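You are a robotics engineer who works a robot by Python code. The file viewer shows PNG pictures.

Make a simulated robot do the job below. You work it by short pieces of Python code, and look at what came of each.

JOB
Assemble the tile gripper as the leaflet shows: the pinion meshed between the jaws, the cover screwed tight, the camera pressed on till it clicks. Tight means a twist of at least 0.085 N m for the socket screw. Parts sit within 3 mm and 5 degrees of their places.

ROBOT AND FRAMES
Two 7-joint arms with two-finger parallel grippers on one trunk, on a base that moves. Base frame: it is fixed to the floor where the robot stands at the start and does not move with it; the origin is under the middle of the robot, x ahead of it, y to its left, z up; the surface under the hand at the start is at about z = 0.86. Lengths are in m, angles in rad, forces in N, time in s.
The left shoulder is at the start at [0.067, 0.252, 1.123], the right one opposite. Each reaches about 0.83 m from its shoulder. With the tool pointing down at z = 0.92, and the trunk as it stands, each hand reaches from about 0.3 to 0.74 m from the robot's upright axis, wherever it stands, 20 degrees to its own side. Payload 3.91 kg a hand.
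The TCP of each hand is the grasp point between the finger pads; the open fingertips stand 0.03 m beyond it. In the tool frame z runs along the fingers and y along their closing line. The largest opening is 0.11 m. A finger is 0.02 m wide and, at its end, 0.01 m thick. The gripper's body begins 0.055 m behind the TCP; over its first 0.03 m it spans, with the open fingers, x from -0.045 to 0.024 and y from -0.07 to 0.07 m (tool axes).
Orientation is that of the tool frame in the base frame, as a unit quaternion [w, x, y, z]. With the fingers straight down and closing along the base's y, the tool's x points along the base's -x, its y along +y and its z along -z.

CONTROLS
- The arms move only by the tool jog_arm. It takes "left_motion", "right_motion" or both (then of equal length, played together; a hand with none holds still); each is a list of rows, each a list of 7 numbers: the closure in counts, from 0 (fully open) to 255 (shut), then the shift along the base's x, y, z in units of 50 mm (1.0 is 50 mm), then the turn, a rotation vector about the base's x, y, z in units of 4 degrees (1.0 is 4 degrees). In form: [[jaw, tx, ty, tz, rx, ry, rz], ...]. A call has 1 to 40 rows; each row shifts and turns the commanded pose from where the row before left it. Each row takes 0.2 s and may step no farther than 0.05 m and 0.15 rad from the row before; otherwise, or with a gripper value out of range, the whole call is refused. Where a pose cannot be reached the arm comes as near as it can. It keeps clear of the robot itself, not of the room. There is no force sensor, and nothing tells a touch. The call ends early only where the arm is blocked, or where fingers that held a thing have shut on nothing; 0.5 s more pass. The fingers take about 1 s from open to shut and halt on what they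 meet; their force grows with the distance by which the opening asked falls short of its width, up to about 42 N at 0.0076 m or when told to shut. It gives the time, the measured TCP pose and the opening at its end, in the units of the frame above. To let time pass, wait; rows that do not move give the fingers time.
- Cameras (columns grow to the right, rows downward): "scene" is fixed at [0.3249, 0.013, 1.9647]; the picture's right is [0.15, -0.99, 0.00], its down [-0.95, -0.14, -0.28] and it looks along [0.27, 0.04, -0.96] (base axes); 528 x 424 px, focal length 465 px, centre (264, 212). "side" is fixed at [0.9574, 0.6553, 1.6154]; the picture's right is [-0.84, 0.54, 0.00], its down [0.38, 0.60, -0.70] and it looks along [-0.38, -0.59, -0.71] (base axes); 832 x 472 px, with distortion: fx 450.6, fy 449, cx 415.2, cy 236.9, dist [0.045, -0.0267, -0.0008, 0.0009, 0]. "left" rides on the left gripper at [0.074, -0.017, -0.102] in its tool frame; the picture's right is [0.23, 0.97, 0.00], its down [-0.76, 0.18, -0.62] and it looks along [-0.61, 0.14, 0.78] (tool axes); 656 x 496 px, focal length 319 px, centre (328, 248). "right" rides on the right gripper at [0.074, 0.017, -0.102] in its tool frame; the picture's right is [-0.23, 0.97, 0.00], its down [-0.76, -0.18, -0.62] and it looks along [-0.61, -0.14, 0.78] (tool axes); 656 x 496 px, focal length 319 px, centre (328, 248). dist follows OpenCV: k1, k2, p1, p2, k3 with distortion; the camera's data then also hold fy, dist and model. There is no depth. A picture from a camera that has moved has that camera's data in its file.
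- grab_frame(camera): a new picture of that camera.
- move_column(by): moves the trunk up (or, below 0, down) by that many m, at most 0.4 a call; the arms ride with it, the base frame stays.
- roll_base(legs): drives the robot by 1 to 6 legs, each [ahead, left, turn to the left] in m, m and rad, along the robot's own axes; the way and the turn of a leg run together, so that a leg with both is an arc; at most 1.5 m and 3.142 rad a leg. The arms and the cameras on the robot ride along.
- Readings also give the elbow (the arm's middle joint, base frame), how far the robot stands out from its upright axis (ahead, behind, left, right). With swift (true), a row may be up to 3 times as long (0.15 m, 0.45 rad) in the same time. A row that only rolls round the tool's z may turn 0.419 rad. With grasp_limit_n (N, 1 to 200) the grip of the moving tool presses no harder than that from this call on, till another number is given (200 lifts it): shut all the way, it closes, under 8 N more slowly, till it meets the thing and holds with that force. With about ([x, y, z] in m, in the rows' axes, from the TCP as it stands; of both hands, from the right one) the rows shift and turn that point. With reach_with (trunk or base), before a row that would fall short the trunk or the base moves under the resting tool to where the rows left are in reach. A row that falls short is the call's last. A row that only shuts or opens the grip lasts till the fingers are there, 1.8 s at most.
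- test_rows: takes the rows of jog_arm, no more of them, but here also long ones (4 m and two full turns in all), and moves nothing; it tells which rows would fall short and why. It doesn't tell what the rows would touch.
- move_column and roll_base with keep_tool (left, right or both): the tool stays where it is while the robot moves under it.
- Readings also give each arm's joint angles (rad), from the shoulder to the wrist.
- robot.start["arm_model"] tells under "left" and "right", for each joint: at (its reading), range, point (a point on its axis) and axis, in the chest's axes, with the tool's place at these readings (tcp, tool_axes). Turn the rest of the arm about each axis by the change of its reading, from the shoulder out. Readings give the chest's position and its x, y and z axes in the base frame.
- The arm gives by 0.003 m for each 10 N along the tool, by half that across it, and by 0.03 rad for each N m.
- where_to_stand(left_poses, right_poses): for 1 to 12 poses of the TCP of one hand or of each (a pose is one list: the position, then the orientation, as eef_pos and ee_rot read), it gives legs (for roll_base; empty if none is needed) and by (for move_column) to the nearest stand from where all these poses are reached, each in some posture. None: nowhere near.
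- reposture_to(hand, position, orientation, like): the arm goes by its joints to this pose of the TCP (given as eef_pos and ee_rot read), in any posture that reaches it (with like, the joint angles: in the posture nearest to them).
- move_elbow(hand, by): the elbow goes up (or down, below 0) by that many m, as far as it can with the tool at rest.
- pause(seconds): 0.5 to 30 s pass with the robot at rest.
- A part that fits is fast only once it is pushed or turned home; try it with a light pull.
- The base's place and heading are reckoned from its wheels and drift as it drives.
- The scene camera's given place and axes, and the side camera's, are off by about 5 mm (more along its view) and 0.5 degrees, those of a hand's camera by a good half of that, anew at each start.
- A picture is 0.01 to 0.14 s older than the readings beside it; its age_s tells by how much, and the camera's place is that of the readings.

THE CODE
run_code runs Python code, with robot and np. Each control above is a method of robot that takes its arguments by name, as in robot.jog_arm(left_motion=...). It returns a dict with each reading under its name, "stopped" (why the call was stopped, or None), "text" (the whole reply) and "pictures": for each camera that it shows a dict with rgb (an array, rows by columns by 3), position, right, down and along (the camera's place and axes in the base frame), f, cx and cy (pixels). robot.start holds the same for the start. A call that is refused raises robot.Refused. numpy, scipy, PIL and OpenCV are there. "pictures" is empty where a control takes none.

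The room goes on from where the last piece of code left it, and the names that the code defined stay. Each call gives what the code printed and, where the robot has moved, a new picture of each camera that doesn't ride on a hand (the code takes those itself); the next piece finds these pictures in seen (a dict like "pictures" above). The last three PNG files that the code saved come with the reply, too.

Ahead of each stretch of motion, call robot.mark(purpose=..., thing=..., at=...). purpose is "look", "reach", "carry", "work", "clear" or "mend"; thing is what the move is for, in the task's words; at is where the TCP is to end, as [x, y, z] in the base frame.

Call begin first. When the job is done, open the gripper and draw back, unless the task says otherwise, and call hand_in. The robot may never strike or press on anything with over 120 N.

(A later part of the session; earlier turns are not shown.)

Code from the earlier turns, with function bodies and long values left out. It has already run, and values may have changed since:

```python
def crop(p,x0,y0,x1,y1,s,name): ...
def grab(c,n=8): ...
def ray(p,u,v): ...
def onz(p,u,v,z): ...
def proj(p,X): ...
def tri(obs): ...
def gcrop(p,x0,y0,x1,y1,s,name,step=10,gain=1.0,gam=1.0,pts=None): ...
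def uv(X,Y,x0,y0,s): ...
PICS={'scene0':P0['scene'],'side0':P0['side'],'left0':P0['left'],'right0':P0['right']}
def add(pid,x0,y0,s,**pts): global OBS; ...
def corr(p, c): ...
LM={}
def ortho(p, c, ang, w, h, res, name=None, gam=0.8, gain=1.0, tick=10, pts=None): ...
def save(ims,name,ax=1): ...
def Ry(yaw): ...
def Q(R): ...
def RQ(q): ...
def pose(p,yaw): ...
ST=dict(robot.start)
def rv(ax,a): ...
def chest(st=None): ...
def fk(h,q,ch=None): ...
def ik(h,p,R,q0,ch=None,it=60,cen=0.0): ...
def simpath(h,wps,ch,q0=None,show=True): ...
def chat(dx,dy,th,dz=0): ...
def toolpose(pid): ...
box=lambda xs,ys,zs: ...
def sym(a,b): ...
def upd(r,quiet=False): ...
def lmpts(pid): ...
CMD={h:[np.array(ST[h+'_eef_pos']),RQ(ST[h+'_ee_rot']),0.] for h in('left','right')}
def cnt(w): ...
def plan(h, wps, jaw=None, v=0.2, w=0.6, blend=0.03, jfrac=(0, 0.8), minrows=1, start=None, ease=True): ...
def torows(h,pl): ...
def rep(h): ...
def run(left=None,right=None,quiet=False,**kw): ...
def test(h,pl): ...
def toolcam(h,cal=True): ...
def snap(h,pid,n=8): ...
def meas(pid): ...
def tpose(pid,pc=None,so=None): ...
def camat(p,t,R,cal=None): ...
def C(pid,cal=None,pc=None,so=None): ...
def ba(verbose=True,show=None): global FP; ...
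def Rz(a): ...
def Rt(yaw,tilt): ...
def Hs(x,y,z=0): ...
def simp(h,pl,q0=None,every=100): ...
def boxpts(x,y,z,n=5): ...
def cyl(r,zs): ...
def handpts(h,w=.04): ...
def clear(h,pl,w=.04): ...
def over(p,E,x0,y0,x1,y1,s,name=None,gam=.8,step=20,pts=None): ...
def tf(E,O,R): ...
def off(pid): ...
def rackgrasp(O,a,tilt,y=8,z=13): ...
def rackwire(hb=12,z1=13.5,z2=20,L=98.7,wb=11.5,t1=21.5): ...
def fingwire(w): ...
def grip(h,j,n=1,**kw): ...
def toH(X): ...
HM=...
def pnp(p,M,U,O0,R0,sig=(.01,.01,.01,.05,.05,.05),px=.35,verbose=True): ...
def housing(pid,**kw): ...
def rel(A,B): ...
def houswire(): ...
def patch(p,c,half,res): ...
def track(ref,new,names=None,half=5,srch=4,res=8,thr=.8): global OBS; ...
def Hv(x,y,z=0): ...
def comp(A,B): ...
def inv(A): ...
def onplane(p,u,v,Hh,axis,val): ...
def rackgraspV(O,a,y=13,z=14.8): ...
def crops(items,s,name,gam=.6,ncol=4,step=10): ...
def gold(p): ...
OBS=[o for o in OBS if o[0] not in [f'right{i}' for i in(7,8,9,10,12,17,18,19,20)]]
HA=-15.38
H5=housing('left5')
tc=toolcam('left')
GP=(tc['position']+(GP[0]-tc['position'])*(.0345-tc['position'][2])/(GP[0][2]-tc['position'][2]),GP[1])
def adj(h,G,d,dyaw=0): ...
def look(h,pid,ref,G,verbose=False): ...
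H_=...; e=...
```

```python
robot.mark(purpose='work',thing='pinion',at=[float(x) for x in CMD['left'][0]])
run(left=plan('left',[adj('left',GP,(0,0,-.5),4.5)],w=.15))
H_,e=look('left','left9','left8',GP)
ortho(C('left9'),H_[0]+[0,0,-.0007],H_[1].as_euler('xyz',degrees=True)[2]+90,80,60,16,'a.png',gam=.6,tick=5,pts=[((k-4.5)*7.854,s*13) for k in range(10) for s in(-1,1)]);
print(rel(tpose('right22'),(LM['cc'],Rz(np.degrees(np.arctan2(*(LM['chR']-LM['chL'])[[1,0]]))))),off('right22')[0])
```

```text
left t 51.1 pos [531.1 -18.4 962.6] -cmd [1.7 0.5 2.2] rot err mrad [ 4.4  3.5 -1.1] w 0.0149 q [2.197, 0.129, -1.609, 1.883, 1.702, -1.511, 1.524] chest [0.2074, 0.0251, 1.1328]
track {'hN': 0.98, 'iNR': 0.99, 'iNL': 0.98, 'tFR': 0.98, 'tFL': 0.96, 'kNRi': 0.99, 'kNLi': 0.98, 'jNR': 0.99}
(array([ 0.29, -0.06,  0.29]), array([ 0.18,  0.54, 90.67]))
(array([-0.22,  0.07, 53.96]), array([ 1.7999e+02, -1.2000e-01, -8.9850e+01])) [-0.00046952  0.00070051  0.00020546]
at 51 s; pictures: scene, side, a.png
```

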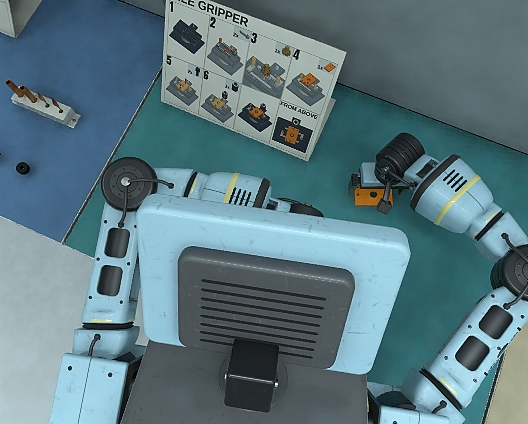

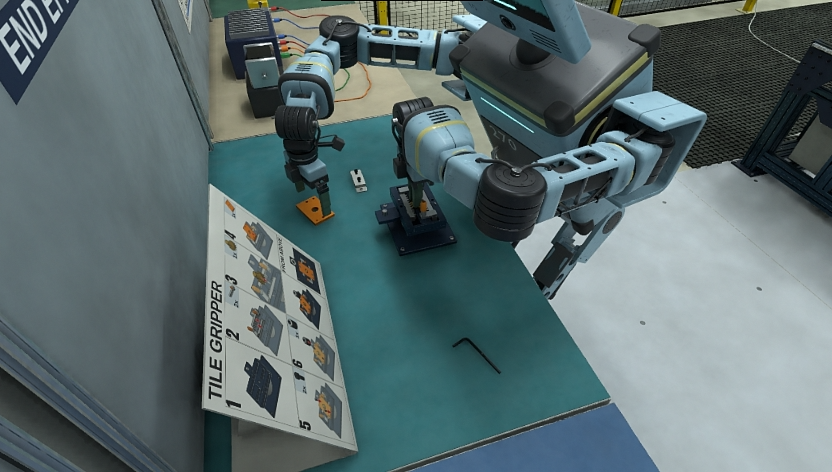

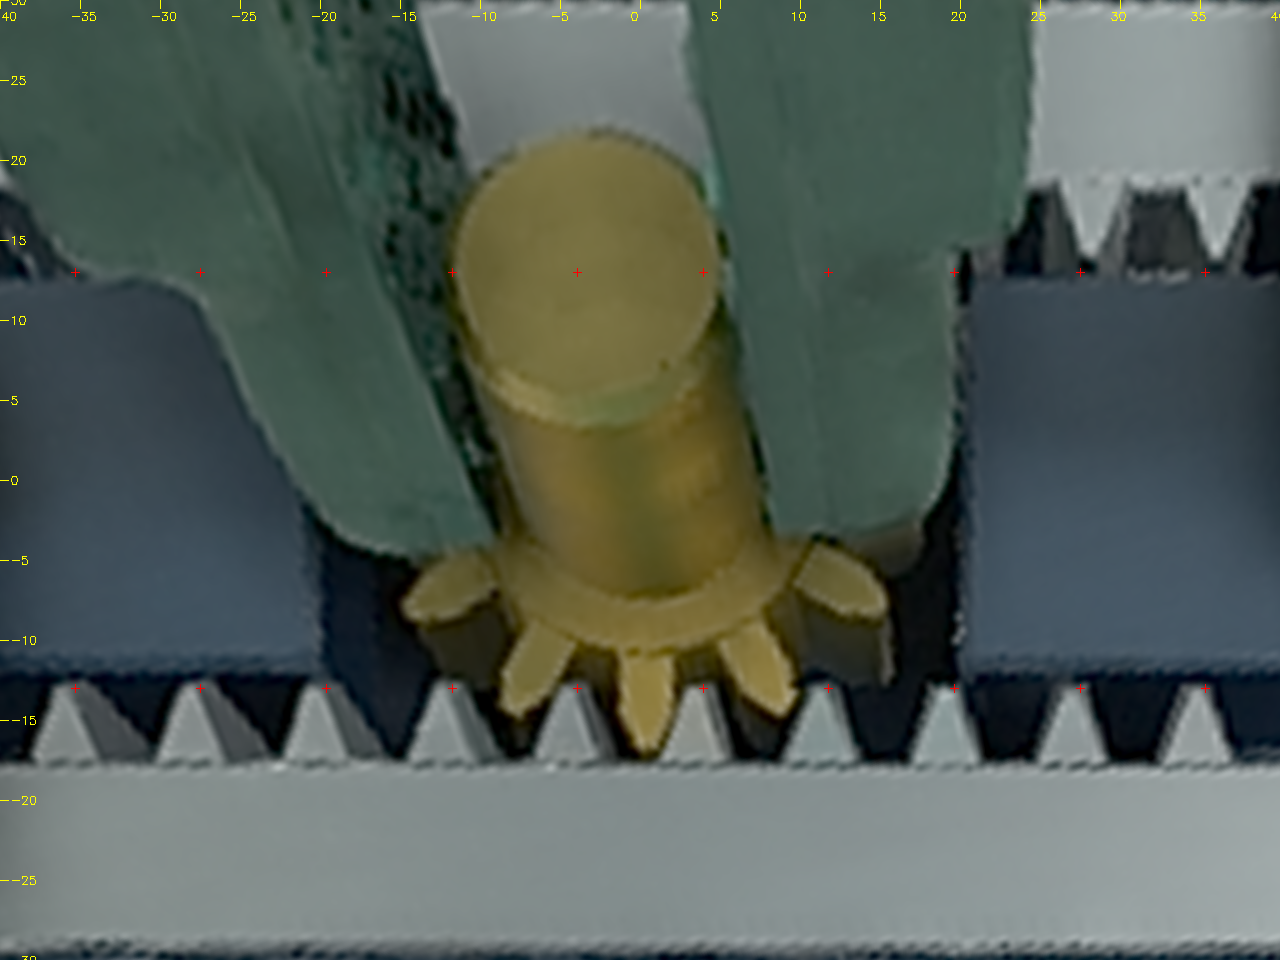

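```python
S,D=C('scene0'),C('side0')
kS=onz(S,*uv(479,603,122,130,10),.864);kL=onz(S,*uv(91,705,122,130,10),.864);kB=onz(S,*uv(464,733,122,130,10),.864)
print(kS,kL,kB,[onz(D,*uv(*a,405,325,8),.864) for a in[(383,168),(764,382),(487,103)]])
aK=np.degrees(np.arctan2(*(kL-kB)[[1,0]]));gK=kB+(kL-kB)/np.linalg.norm(kL-kB)*.052;print(aK,gK)
p0,Rc,_=CMD['left']
robot.mark(purpose='clear',thing='pinion',at=[float(x) for x in p0+[0,0,.07]])
run(left=[(255,p0+[0,0,.0012],Rc),(cnt(.026),p0+[0,0,.0012],Rc)])
snap('left','left10')
pll=plan('left',[(p0+[0,0,.02],Rc,.08),(p0+[0,0,.07],Rc,.15),([.58,.2,1.04],Ry(-55)),(np.r_[gK[:2],.97],Ry(aK-180)),(np.r_[gK[:2],.93],Ry(aK-180),.12)],jaw=cnt(.03),jfrac=(.3,.6))
p1,R1,_=CMD['right']
plr=plan('right',[(p1+[0,0,-.029],R1)],jaw=cnt(.102),v=.03)
r=test('left',pll)
snap('right','right22b');d=np.abs(PICS['right22b']['f32'][90:235,215:420].mean(2)-PICS['right22']['f32'][90:235,215:420].mean(2)).mean();print('cover diff',d)
if 'every row' in r['text'] and d<8:
    robot.mark(purpose='reach',thing='cover (right hand) and hex key (left hand)',at=[float(x) for x in p1+[0,0,-.029]])
    run(left=pll,right=plr)
    snap('left','left11');snap('right','right23');print(off('left11')[0],off('right23')[0])
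    gcrop(PICS['left11'],240,70,420,270,5,'a.png');gcrop(PICS['right23'],170,90,490,290,4,'b.png',step=20,pts=lmpts('right23'))
gcrop(PICS['left10'],150,80,500,290,4,'c.png',step=20,gam=.7)
```

```text
[0.65403325 0.30425046 0.864     ] [0.61410618 0.39392392 0.864     ] [0.62033068 0.30113605 0.864     ] [array([0.65512665, 0.30515341, 0.864     ]), array([0.61555749, 0.3961504 , 0.864     ]), array([0.62358099, 0.3043767 , 0.864     ])]
93.83782746849886 [0.61685018 0.35301944 0.864     ]
left t 51.7 pos [530.1 -18.5 960.8] -cmd [ 0.7  0.4 -0.8] rot err mrad [-3.5  4.4  0.9] w 0.0261 q [2.194, 0.131, -1.611, 1.888, 1.693, -1.503, 1.527] chest [0.2085, 0.0244, 1.1333]
18 every row is in reach
cover diff 2.1628666
left t 55.7 pos [616.8 353.3 929.3] -cmd [-0.1  0.3 -0.7] rot err mrad [ 0.1 -2.8  2.3] w 0.0289 q [1.984, 1.143, -1.496, 2.002, 1.545, -1.59, -0.639] chest [0.2082, 0.0245, 1.1336]
right t 55.7 pos [ 713.3 -196.4  893.2] -cmd [-1.2  0.4  0.2] rot err mrad [-2.  -0.1 -0.9] w 0.1011 q [2.168, 0.663, -1.852, 1.583, -1.487, 1.358, -2.391] chest [0.2082, 0.0245, 1.1336]
[ 0.00011113 -0.00078844 -0.00090452] [-0.00040928  0.00020078  0.00021621]
at 56 s; pictures: scene, side, a.png, b.png, c.png
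```

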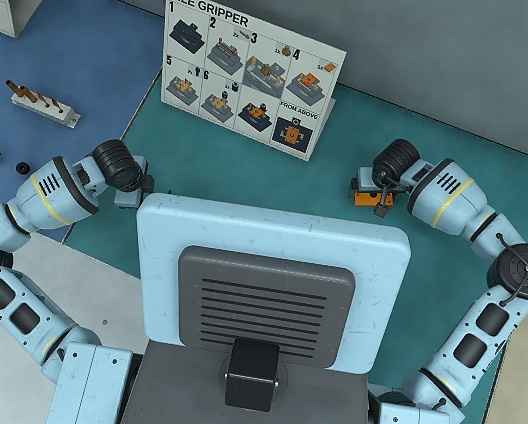

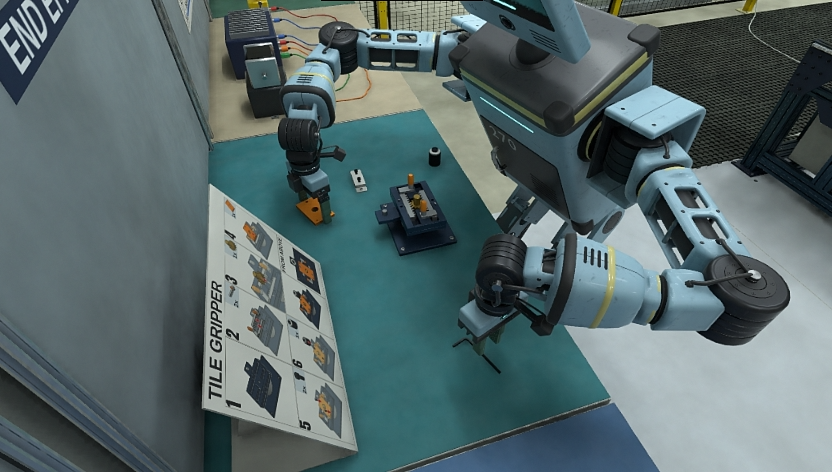

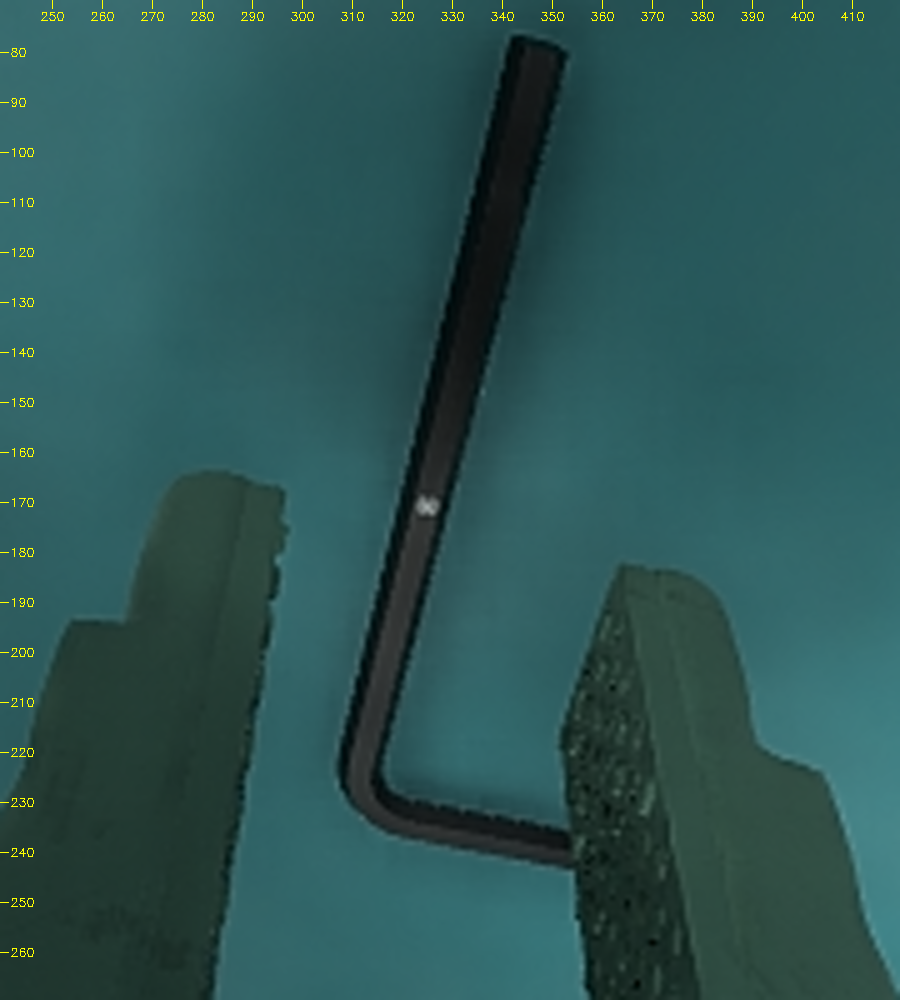

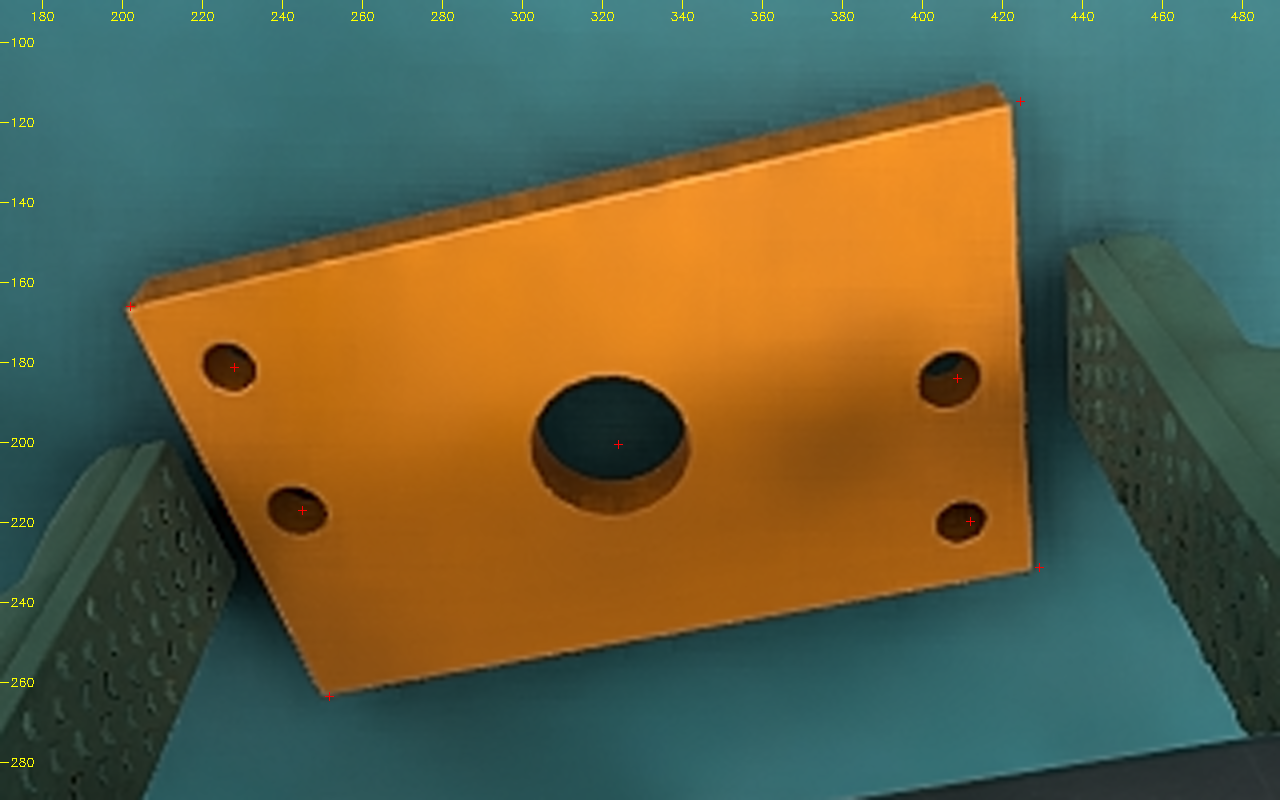

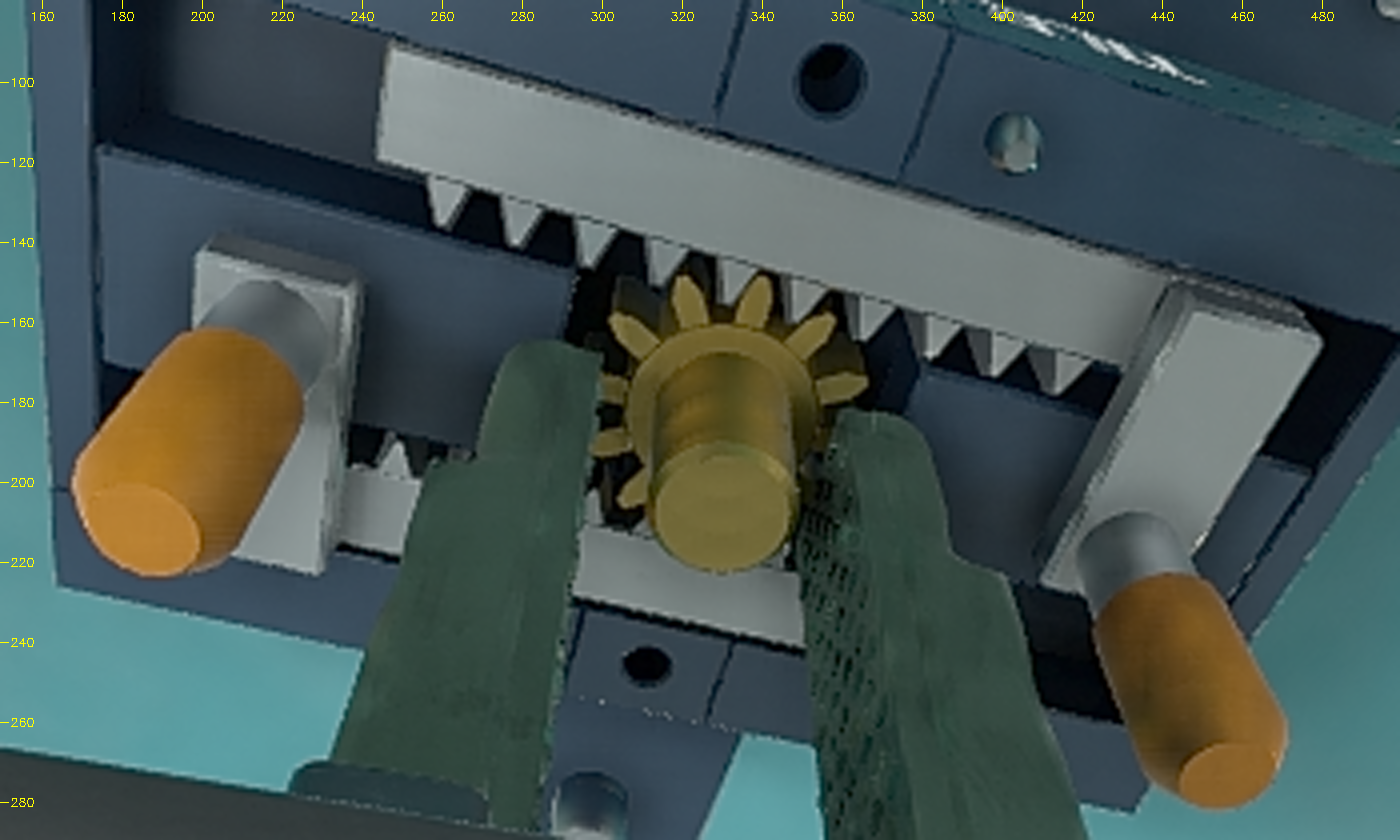

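```python
CM={'cc':(0,0,0),'chR':(0,37.75,0),'chL':(0,-37.75,0),'cdR':(18.9,37.75,0),'cdL':(-18.9,-37.75,0),'cvNR':(27.9,45.4,0),'cvNL':(27.9,-45.4,0),'cvFL':(-27.9,-45.4,0),'cvFR':(-27.9,45.4,0)}
add('right23',170,90,4,cdR=(229,367),chR=(298,510),cc=(611,447),chL=(949,380),cdL=(961,522),cvNR=(125,310),cvNL=(1010,103),cvFL=(1032,569),cvFR=(323,695))
oo=[o for o in OBS if o[0]=='right23']
C23=pnp(C('right23'),[CM[o[1]] for o in oo],[o[2:4] for o in oo],LM['cc'],Rz(-82-90),sig=(.003,.003,.003,.004,.004,.01));print(rel(tpose('right23'),C23))
grip('right',255,grasp_limit_n=25)
snap('right','right24')
track('right23','right24',names=list(CM)[:5],half=5)
oo=[o for o in OBS if o[0]=='right24']
gcrop(PICS['right24'],170,90,490,290,4,'b.png',step=20,pts=[o[2:4] for o in oo])
```

```text
pnp res [0.1, 0.1, -0.2, 0.2, -0.0, 0.2, 0.1, -0.1, 0.1, -0.1, 0.1, -1.0, -0.2, -0.2, -0.3, 0.3, 0.4, 0.2] d [ 0.7 -0.8 -0.4 -0.8  4.6  1.9]
(array([-0.79, -0.38, 25.42]), array([179.88,   0.26,   0.  ]))
right t 56.5 pos [ 713.4 -196.3  893.3] -cmd [-1.1  0.5  0.3] rot err mrad [-2.  -0.1 -0.9] w 0.0916 q [2.168, 0.663, -1.852, 1.583, -1.487, 1.358, -2.391] chest [0.2083, 0.0245, 1.1336]
track {'cdR': 0.99, 'chR': 0.95, 'cc': 0.97, 'chL': 0.98, 'cdL': 0.97}
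at 57 s; pictures: scene, side, b.png
```

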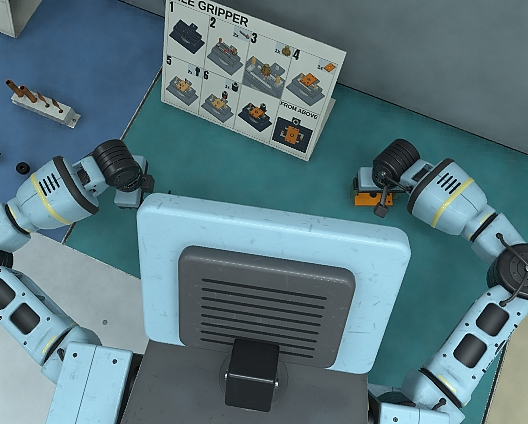

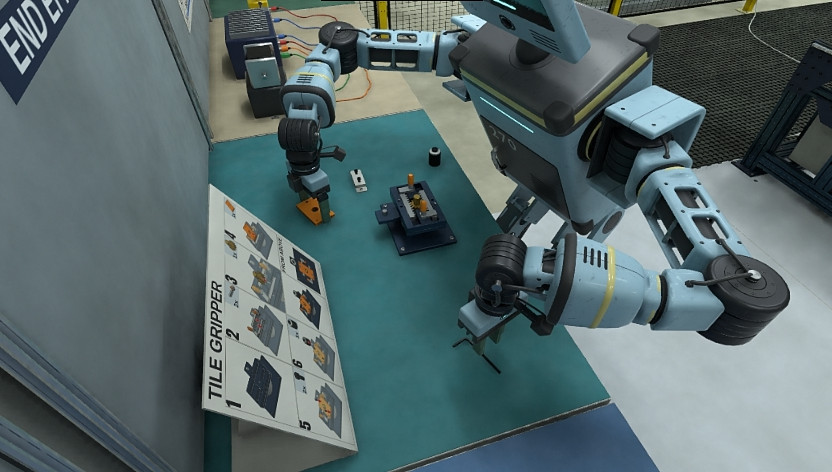

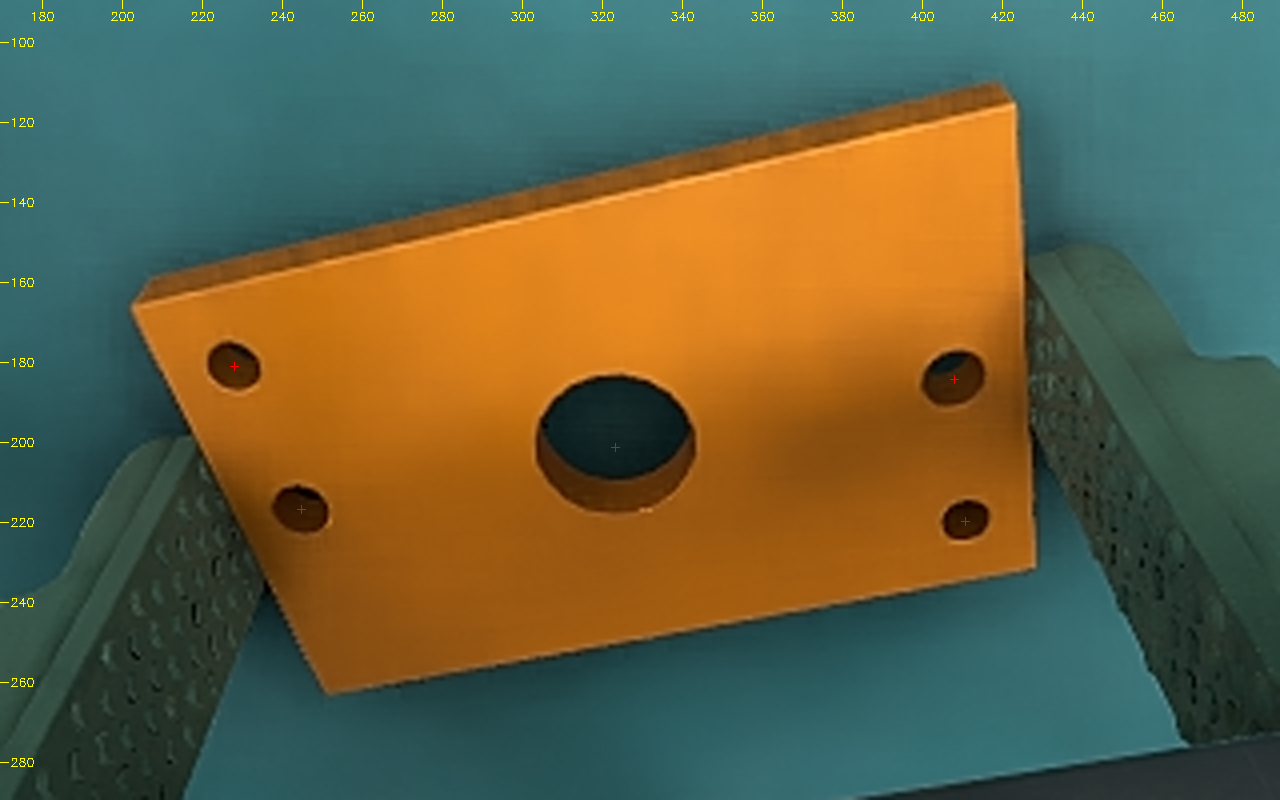

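```python
add('right24',170,90,4,cvNR=(130,307),cvNL=(1016,101),cvFL=(1036,567),cvFR=(328,694))
oo=[o for o in OBS if o[0]=='right24']
C24=pnp(C('right24'),[CM[o[1]] for o in oo],[o[2:4] for o in oo],LM['cc'],Rz(-82-90),sig=(.003,.003,.003,.002,.002,.01));print(rel(tpose('right24'),C24))
GC=comp(inv(tpose('right24')),C24)
tgt=comp((Hs(0,0,6),Rz(HA-270)),inv(GC));print(tgt[0],(tgt[1]*Ry(HA-90).inv()).as_rotvec())
p0,Rc,_=CMD['right']
pl=plan('right',[(p0+[0,0,.025],Rc,.08),([.67,-.16,1.0],Ry(-30)),([.58,-.07,1.035],Ry(-80)),(tgt[0]+[0,0,.065],tgt[1]),(tgt[0]+[0,0,.025],tgt[1],.08)],w=.65)
r=test('right',pl);clear('right',pl,.092)
if 'every row' in r['text']:
    robot.mark(purpose='carry',thing='cover',at=[float(x) for x in tgt[0]])
    run(right=pl)
    snap('right','right25');print(off('right25')[0])
    gcrop(PICS['right25'],130,0,510,290,4,'a.png',step=20,gam=.7,pts=lmpts('right25'))
```

```text
pnp res [0.0, 0.1, -0.0, 0.2, 0.2, -0.1, 0.1, -0.1, 0.1, -0.1, 0.1, -0.7, -0.4, -0.2, -0.3, 0.6, 0.1, 0.3] d [ 0.6 -0.2 -0.4 -0.2  1.6  2.2]
(array([-0.78,  0.14, 25.51]), array([ 1.7989e+02,  8.0000e-02, -1.0000e-02]))
[ 0.52735169 -0.01604361  0.96101122] [-0.00088971  0.00221099 -0.00016768]
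22 every row is in reach
23 {'body': (129, 0, 'wall', 211), 'box': (147, 0, 'wall', 208), 'cam': (223, 0, 'wall', 318), 'wrist': (156, 0, 'wall', 201), 'fing': (124, 0, 'wall', 223)}
right t 61.2 pos [529.6 -16.  987.6] -cmd [2.2 0.  1.6] rot err mrad [-2.8  2.6 -2.4] w 0.0916 q [2.539, 0.335, -1.876, 2.084, -1.22, 1.25, 0.312] chest [0.2083, 0.0244, 1.1336]
[ 0.00207038 -0.00065527  0.00083824]
at 61 s; pictures: scene, side, a.png
```

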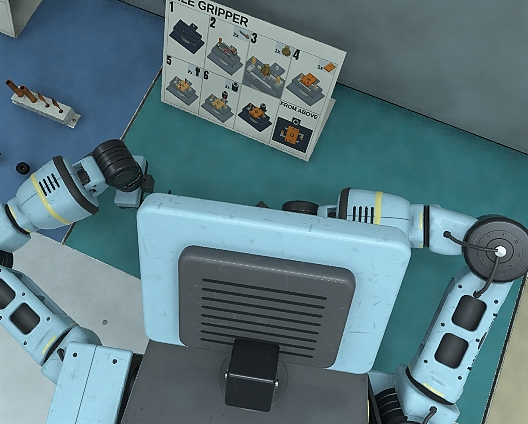

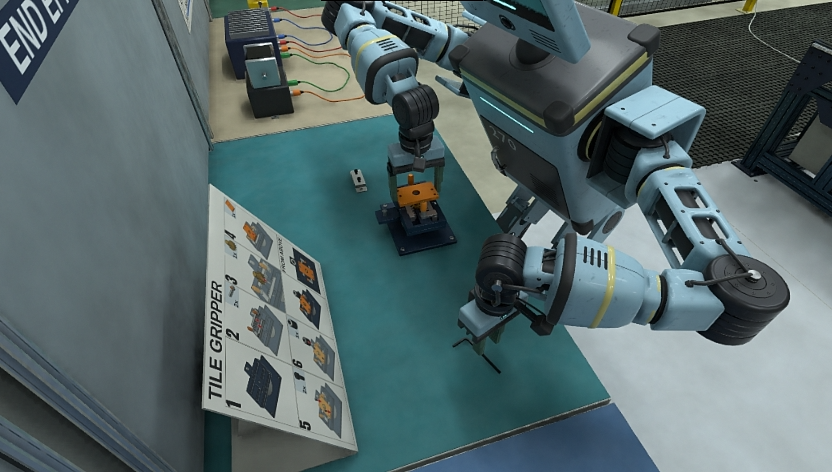

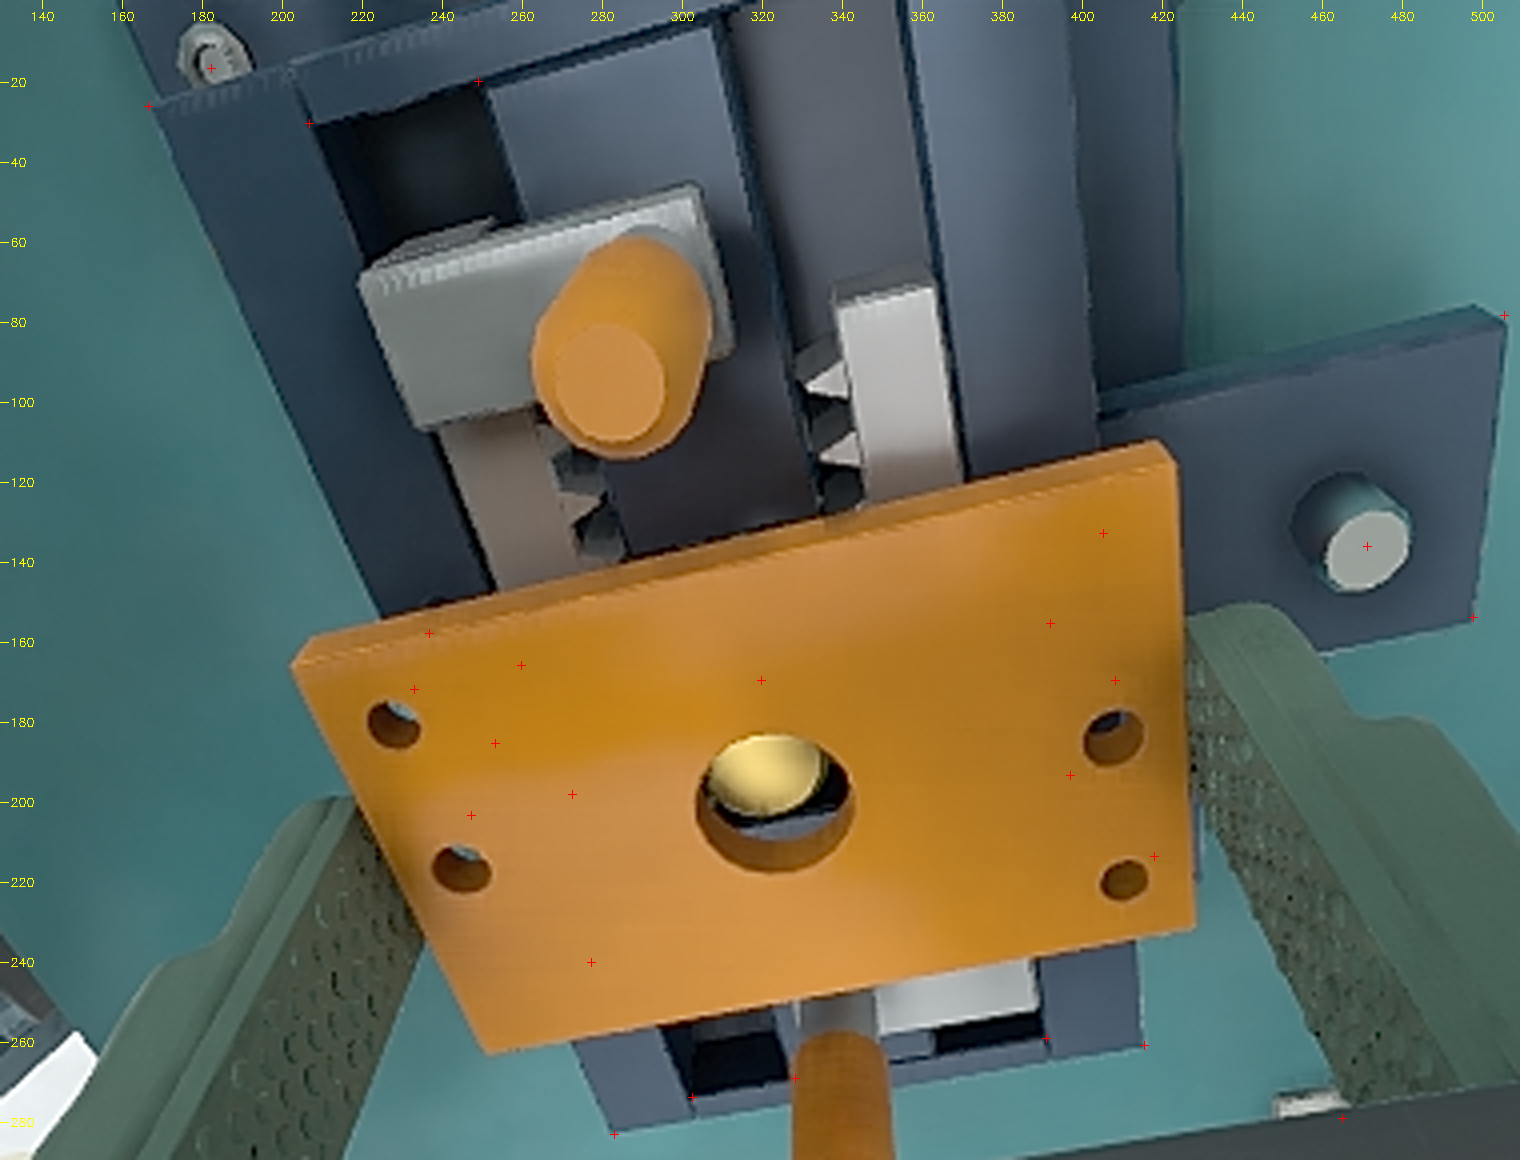

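```python
add('right25',130,0,4,tNL=(147,106),iNL=(311,125),peg=(1366,550),tabL=(1508,324),tabR=(1474,621),tFR=(1144,1045),iFR=(1046,1036),iNR=(692,1096),tNR=(612,1133),jNL=(485,91))
H_=housing('right25');e=rel(H_,comp(tpose('right25'),GC));print(e)
def wrap(a,m=180): return (a+m/2)%m-m/2
if np.abs(e[0][:2]).max()<4:
    dy=-wrap(e[1][2])
    run(right=plan('right',[adj('right',GC,(-e[0][0],-e[0][1],-3),dy),adj('right',GC,(-e[0][0],-e[0][1],14.5-e[0][2]),dy)],v=.018))
    H_,e=look('right','right26','right25',GC,True)
    gcrop(PICS['right26'],110,0,530,290,4,'a.png',step=20,gam=.7,pts=[o[2:4] for o in OBS if o[0]=='right26'])
```

```text
pnp res [0.2, -0.2, 0.4, 0.8, 0.5, 0.1, -0.6, -0.1, -0.4, 0.3, 0.1, 0.1, 0.3, 0.2, -0.3, 0.1, 0.7, -0.1, -1.0, -1.8] d [ 0.  -0.3  0.2  9.1 -2.9 -3.5]
(array([-0.4 ,  2.02, 31.64]), array([ 1.3000e-01,  7.7000e-01, -1.7995e+02]))
right t 62.7 pos [526.1 -16.3 969.6] -cmd [ 0.8 -0.4  0.7] rot err mrad [-2.7  2.6 -2.7] w 0.0916 q [2.513, 0.323, -1.899, 2.098, -1.262, 1.222, 0.342] chest [0.2083, 0.0245, 1.1336]
track {'tNL': 0.84, 'iNL': 0.96, 'peg': 0.96, 'tabL': 0.98, 'tabR': 0.97, 'tFR': 0.67, 'iFR': 0.98, 'iNR': 0.97, 'tNR': 0.61, 'jNL': 0.98}
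pnp res [0.8, 0.6, 0.6, 0.1, -0.4, -0.1, -0.3, 0.5, 0.4, -0.1, -0.0, 0.1, -0.9, -2.1] d [-1.  -1.  -0.5  5.1 -3.9  1. ]
(array([-0.74, -0.88, 15.18]), array([  0.28,   0.55, 179.68]))
at 63 s; pictures: scene, side, a.png
```

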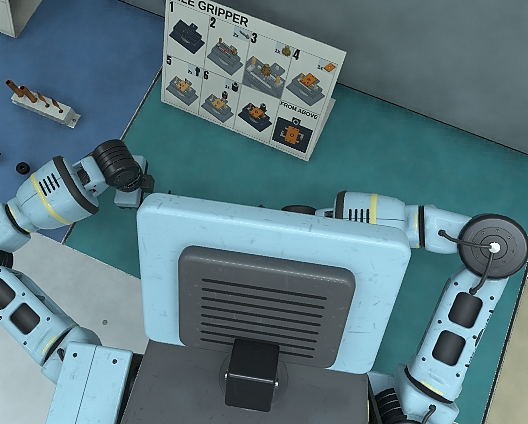

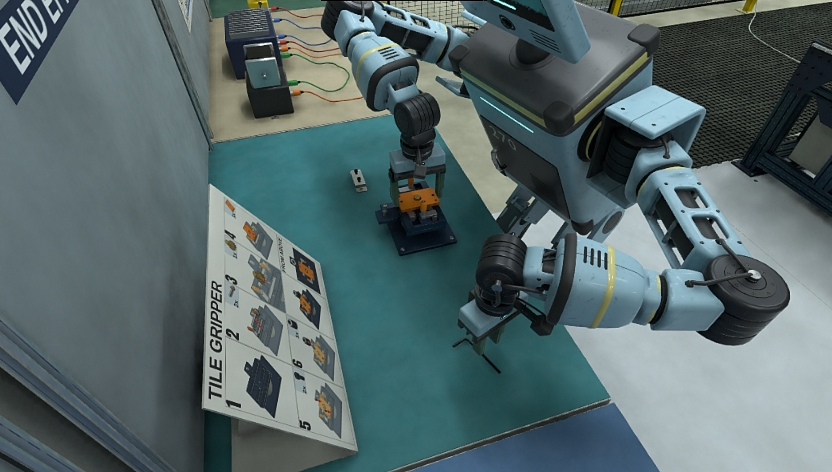

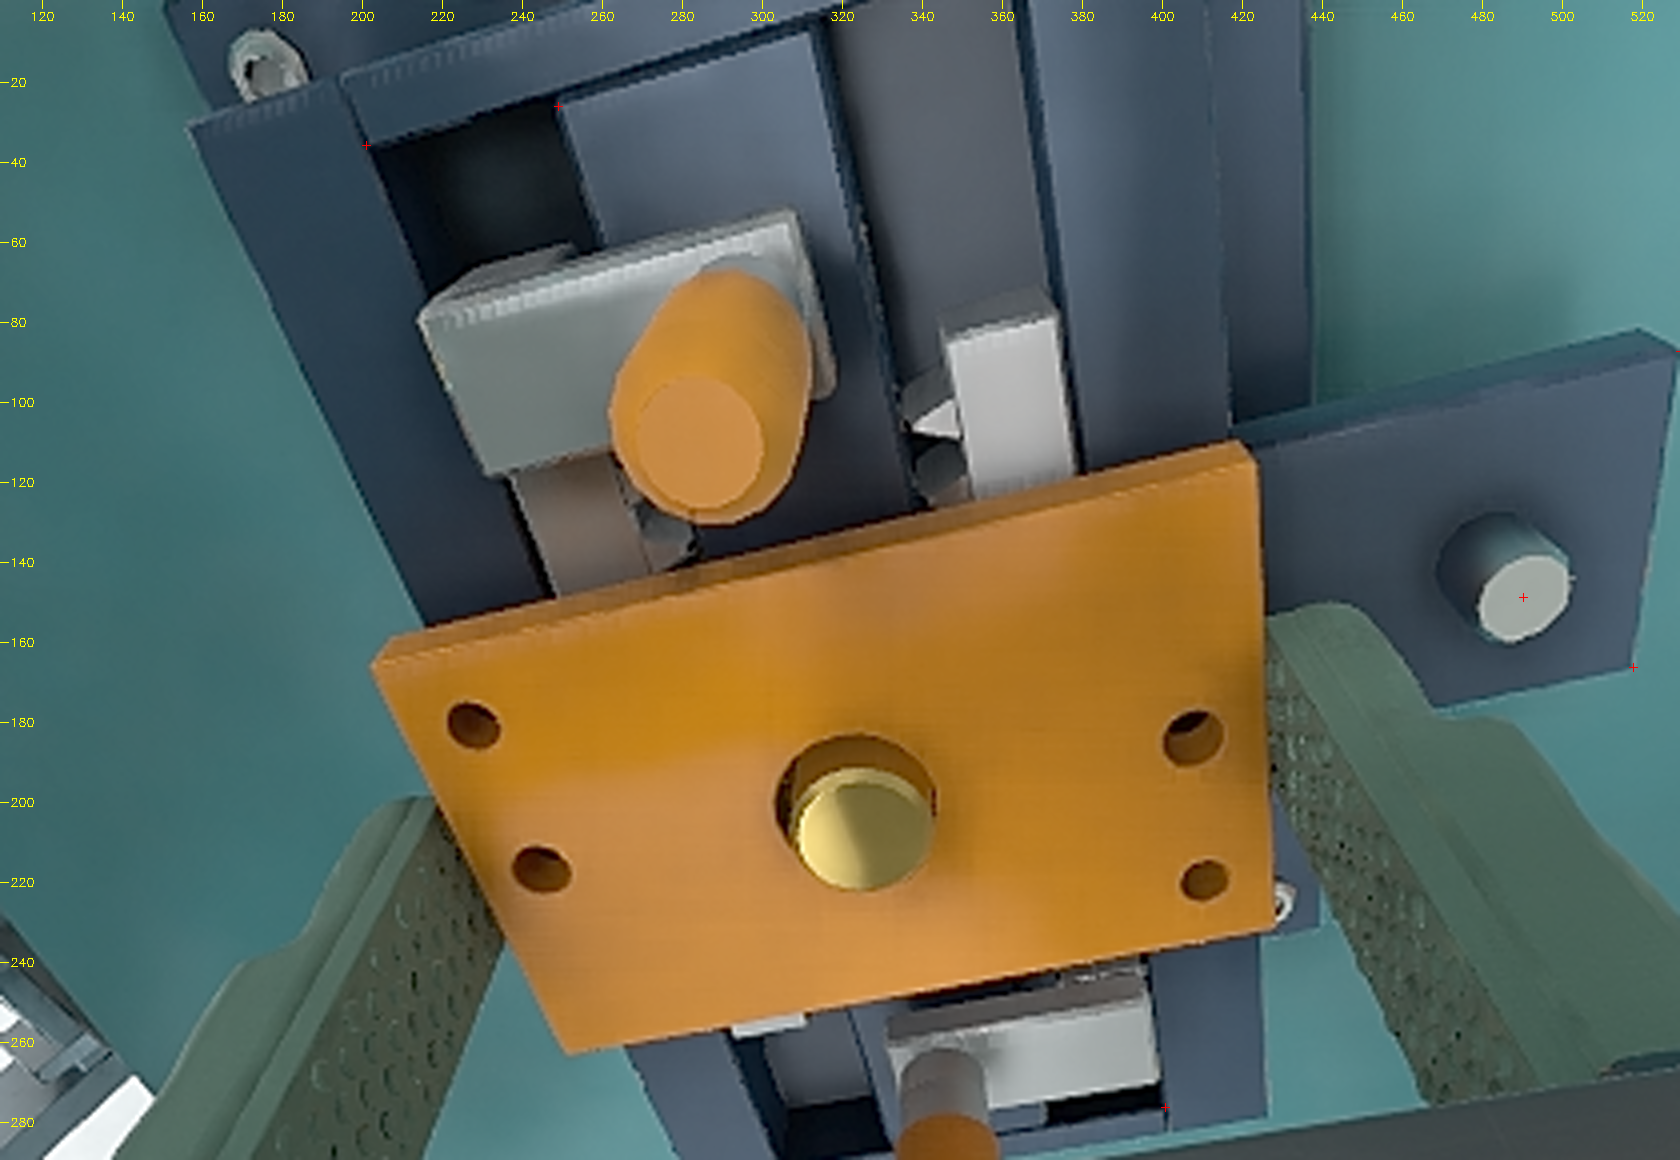

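```python
OBS=[o for o in OBS if not(o[1]=='jNL')]
add('right26',110,0,4,tNL=(186,127),tFR=(1268,1114))
H_=housing('right26');e=rel(H_,comp(tpose('right26'),GC));print(e)
dy=-wrap(e[1][2])*.8
run(right=plan('right',[adj('right',GC,(-e[0][0]*.8,-e[0][1]*.7,-1.2),dy),adj('right',GC,(-e[0][0]*.8,-e[0][1]*.7,9.7-e[0][2]),dy)],v=.01))
H_,e=look('right','right27','right26',GC,True)
gcrop(PICS['right27'],110,0,530,290,4,'a.png',step=20,gam=.7,pts=[o[2:4] for o in OBS if o[0]=='right27'])
```

```text
pnp res [0.2, 0.6, 0.4, -0.1, -0.5, -0.4, -0.3, 0.4, 0.2, -0.1, -0.2, -0.1, -0.2, -0.6, 0.4, 0.4] d [-1.2 -0.9 -0.6  3.9 -7.2  2.3]
(array([-0.67, -0.63, 15.28]), array([  0.49,   0.54, 179.6 ]))
right t 63.8 pos [524.6 -15.4 963.4] -cmd [-1.   1.1  0.1] rot err mrad [-4.3  1.3 -2.7] w 0.0916 q [2.501, 0.321, -1.908, 2.103, -1.281, 1.213, 0.344] chest [0.2085, 0.0244, 1.1336]
track {'iNL': 0.97, 'peg': 0.98, 'tabL': 0.99, 'tabR': 0.98, 'iFR': 0.88, 'iNR': 0.9, 'tNL': 0.91, 'tFR': 0.31}
pnp res [0.3, 0.6, 0.4, -0.2, -0.4, -0.2, -0.1, 0.5, 0.3, -0.1, -0.1, 0.0, -0.3, -0.5] d [-1.6 -0.5 -0.5  0.3 -7.   2.5]
(array([-0.13, -0.17,  8.83]), array([  0.42,   0.39, 179.96]))
at 64 s; pictures: scene, side, a.png
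```

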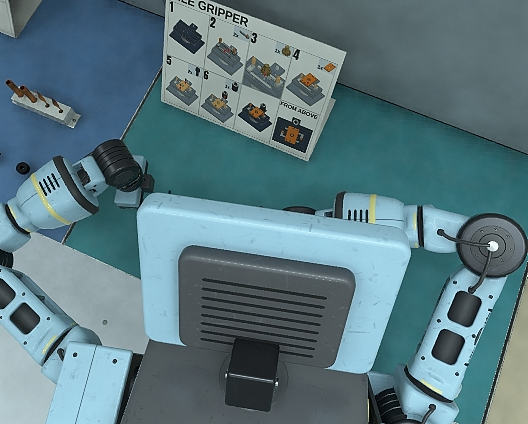

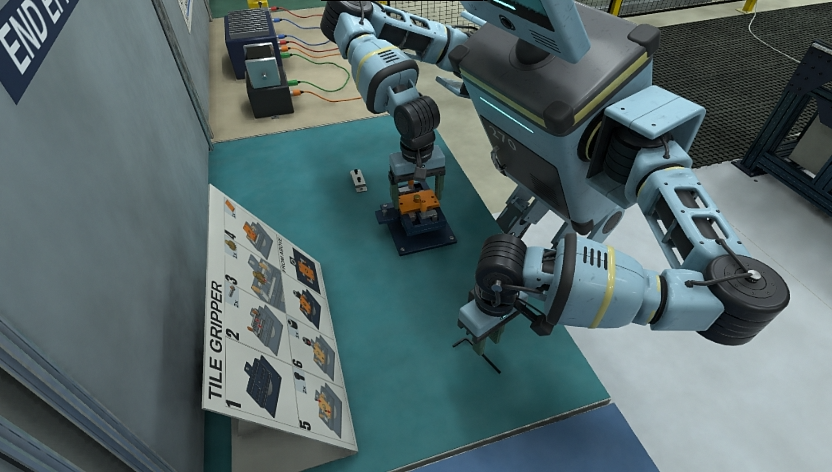

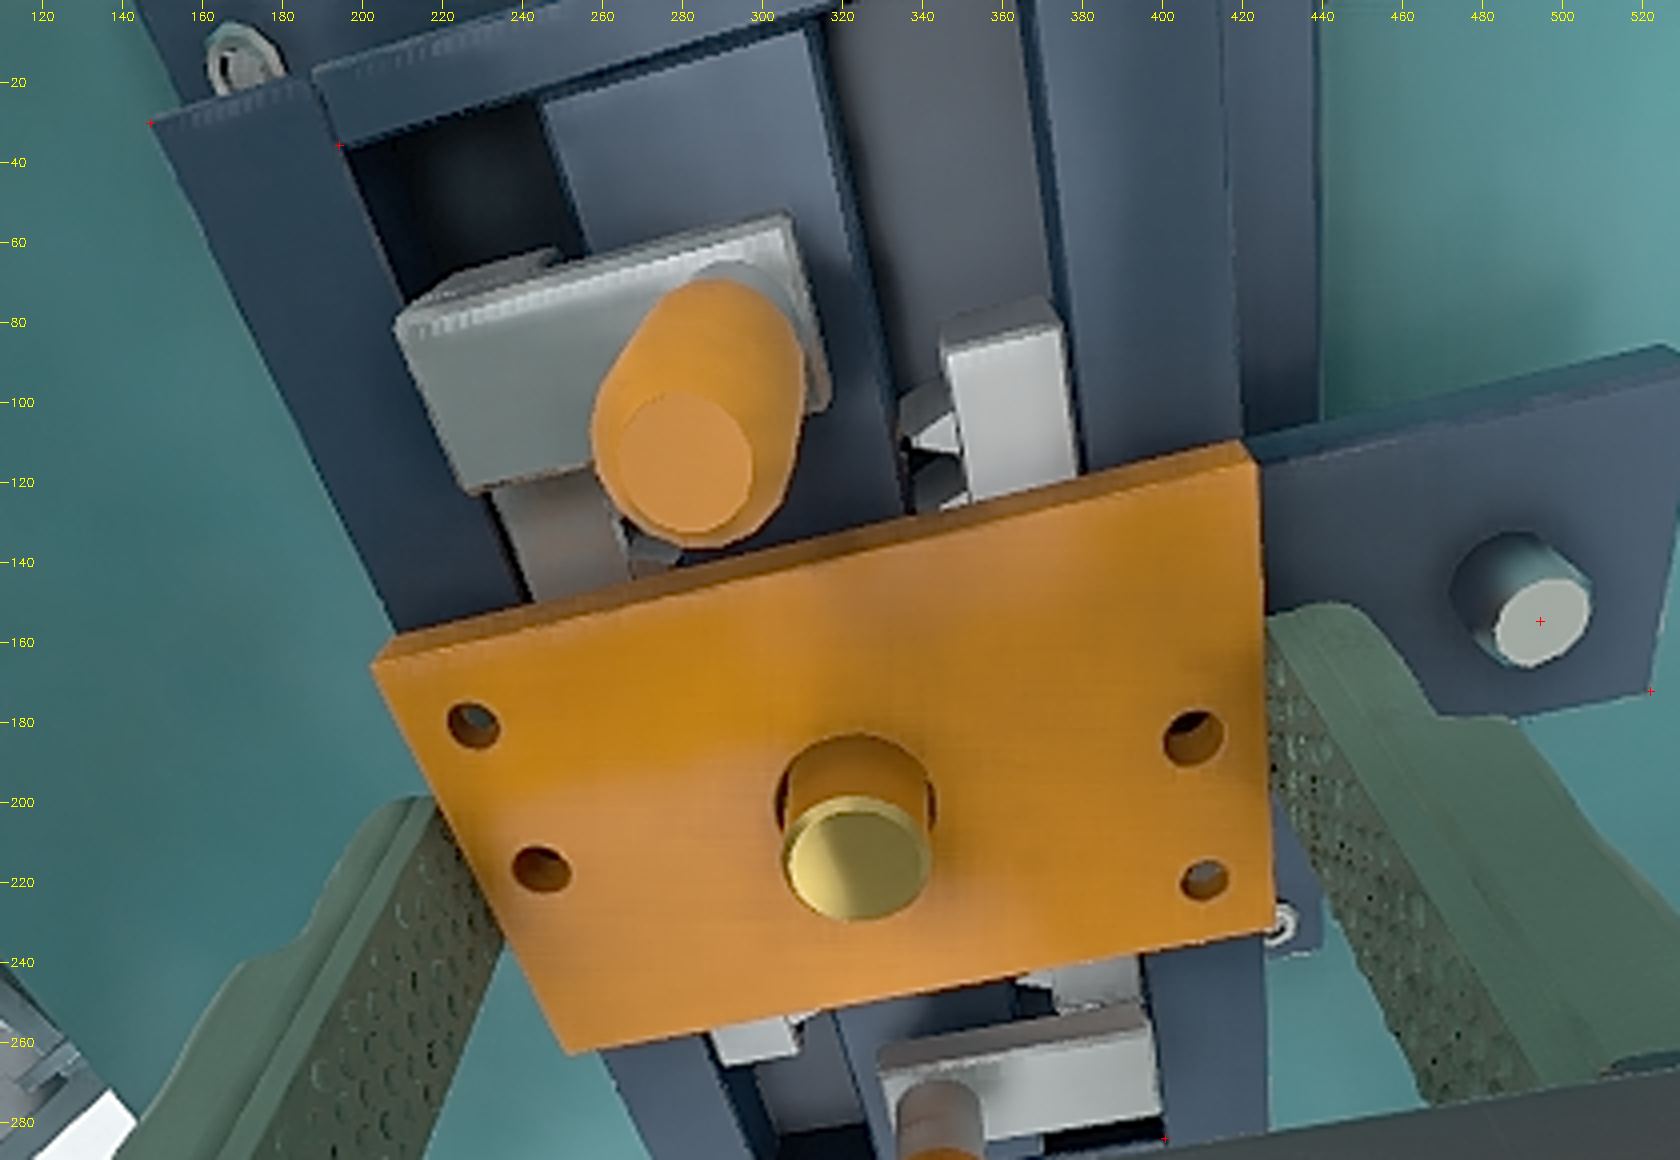

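```python
run(right=plan('right',[adj('right',GC,(0,0,-4.0))],v=.012))
H_,e=look('right','right28','right27',GC,True)
gcrop(PICS['right28'],110,0,530,290,4,'a.png',step=20,gam=.7)
```

```text
right t 64.3 pos [524.6 -15.2 963.1] -cmd [-1.   1.3  3.8] rot err mrad [-1.9 -1.8 -1.5] w 0.0916 q [2.499, 0.321, -1.908, 2.103, -1.285, 1.211, 0.346] chest [0.2081, 0.0241, 1.1338]
track {'iNL': 0.97, 'peg': 0.97, 'tabL': 0.99, 'tabR': 0.98, 'iFR': 0.94, 'iNR': 0.96, 'tNL': 0.95}
pnp res [0.5, 0.6, 0.2, 0.0, -0.3, -0.4, -0.2, 0.4, 0.2, -0.0, 0.0, 0.1, -0.4, -0.6] d [ -2.4  -0.2  -0.8   0.2 -10.    3.9]
(array([-0.34, -0.12,  8.69]), array([  0.45,   0.21, 179.89]))
at 64 s; pictures: scene, side, a.png
```

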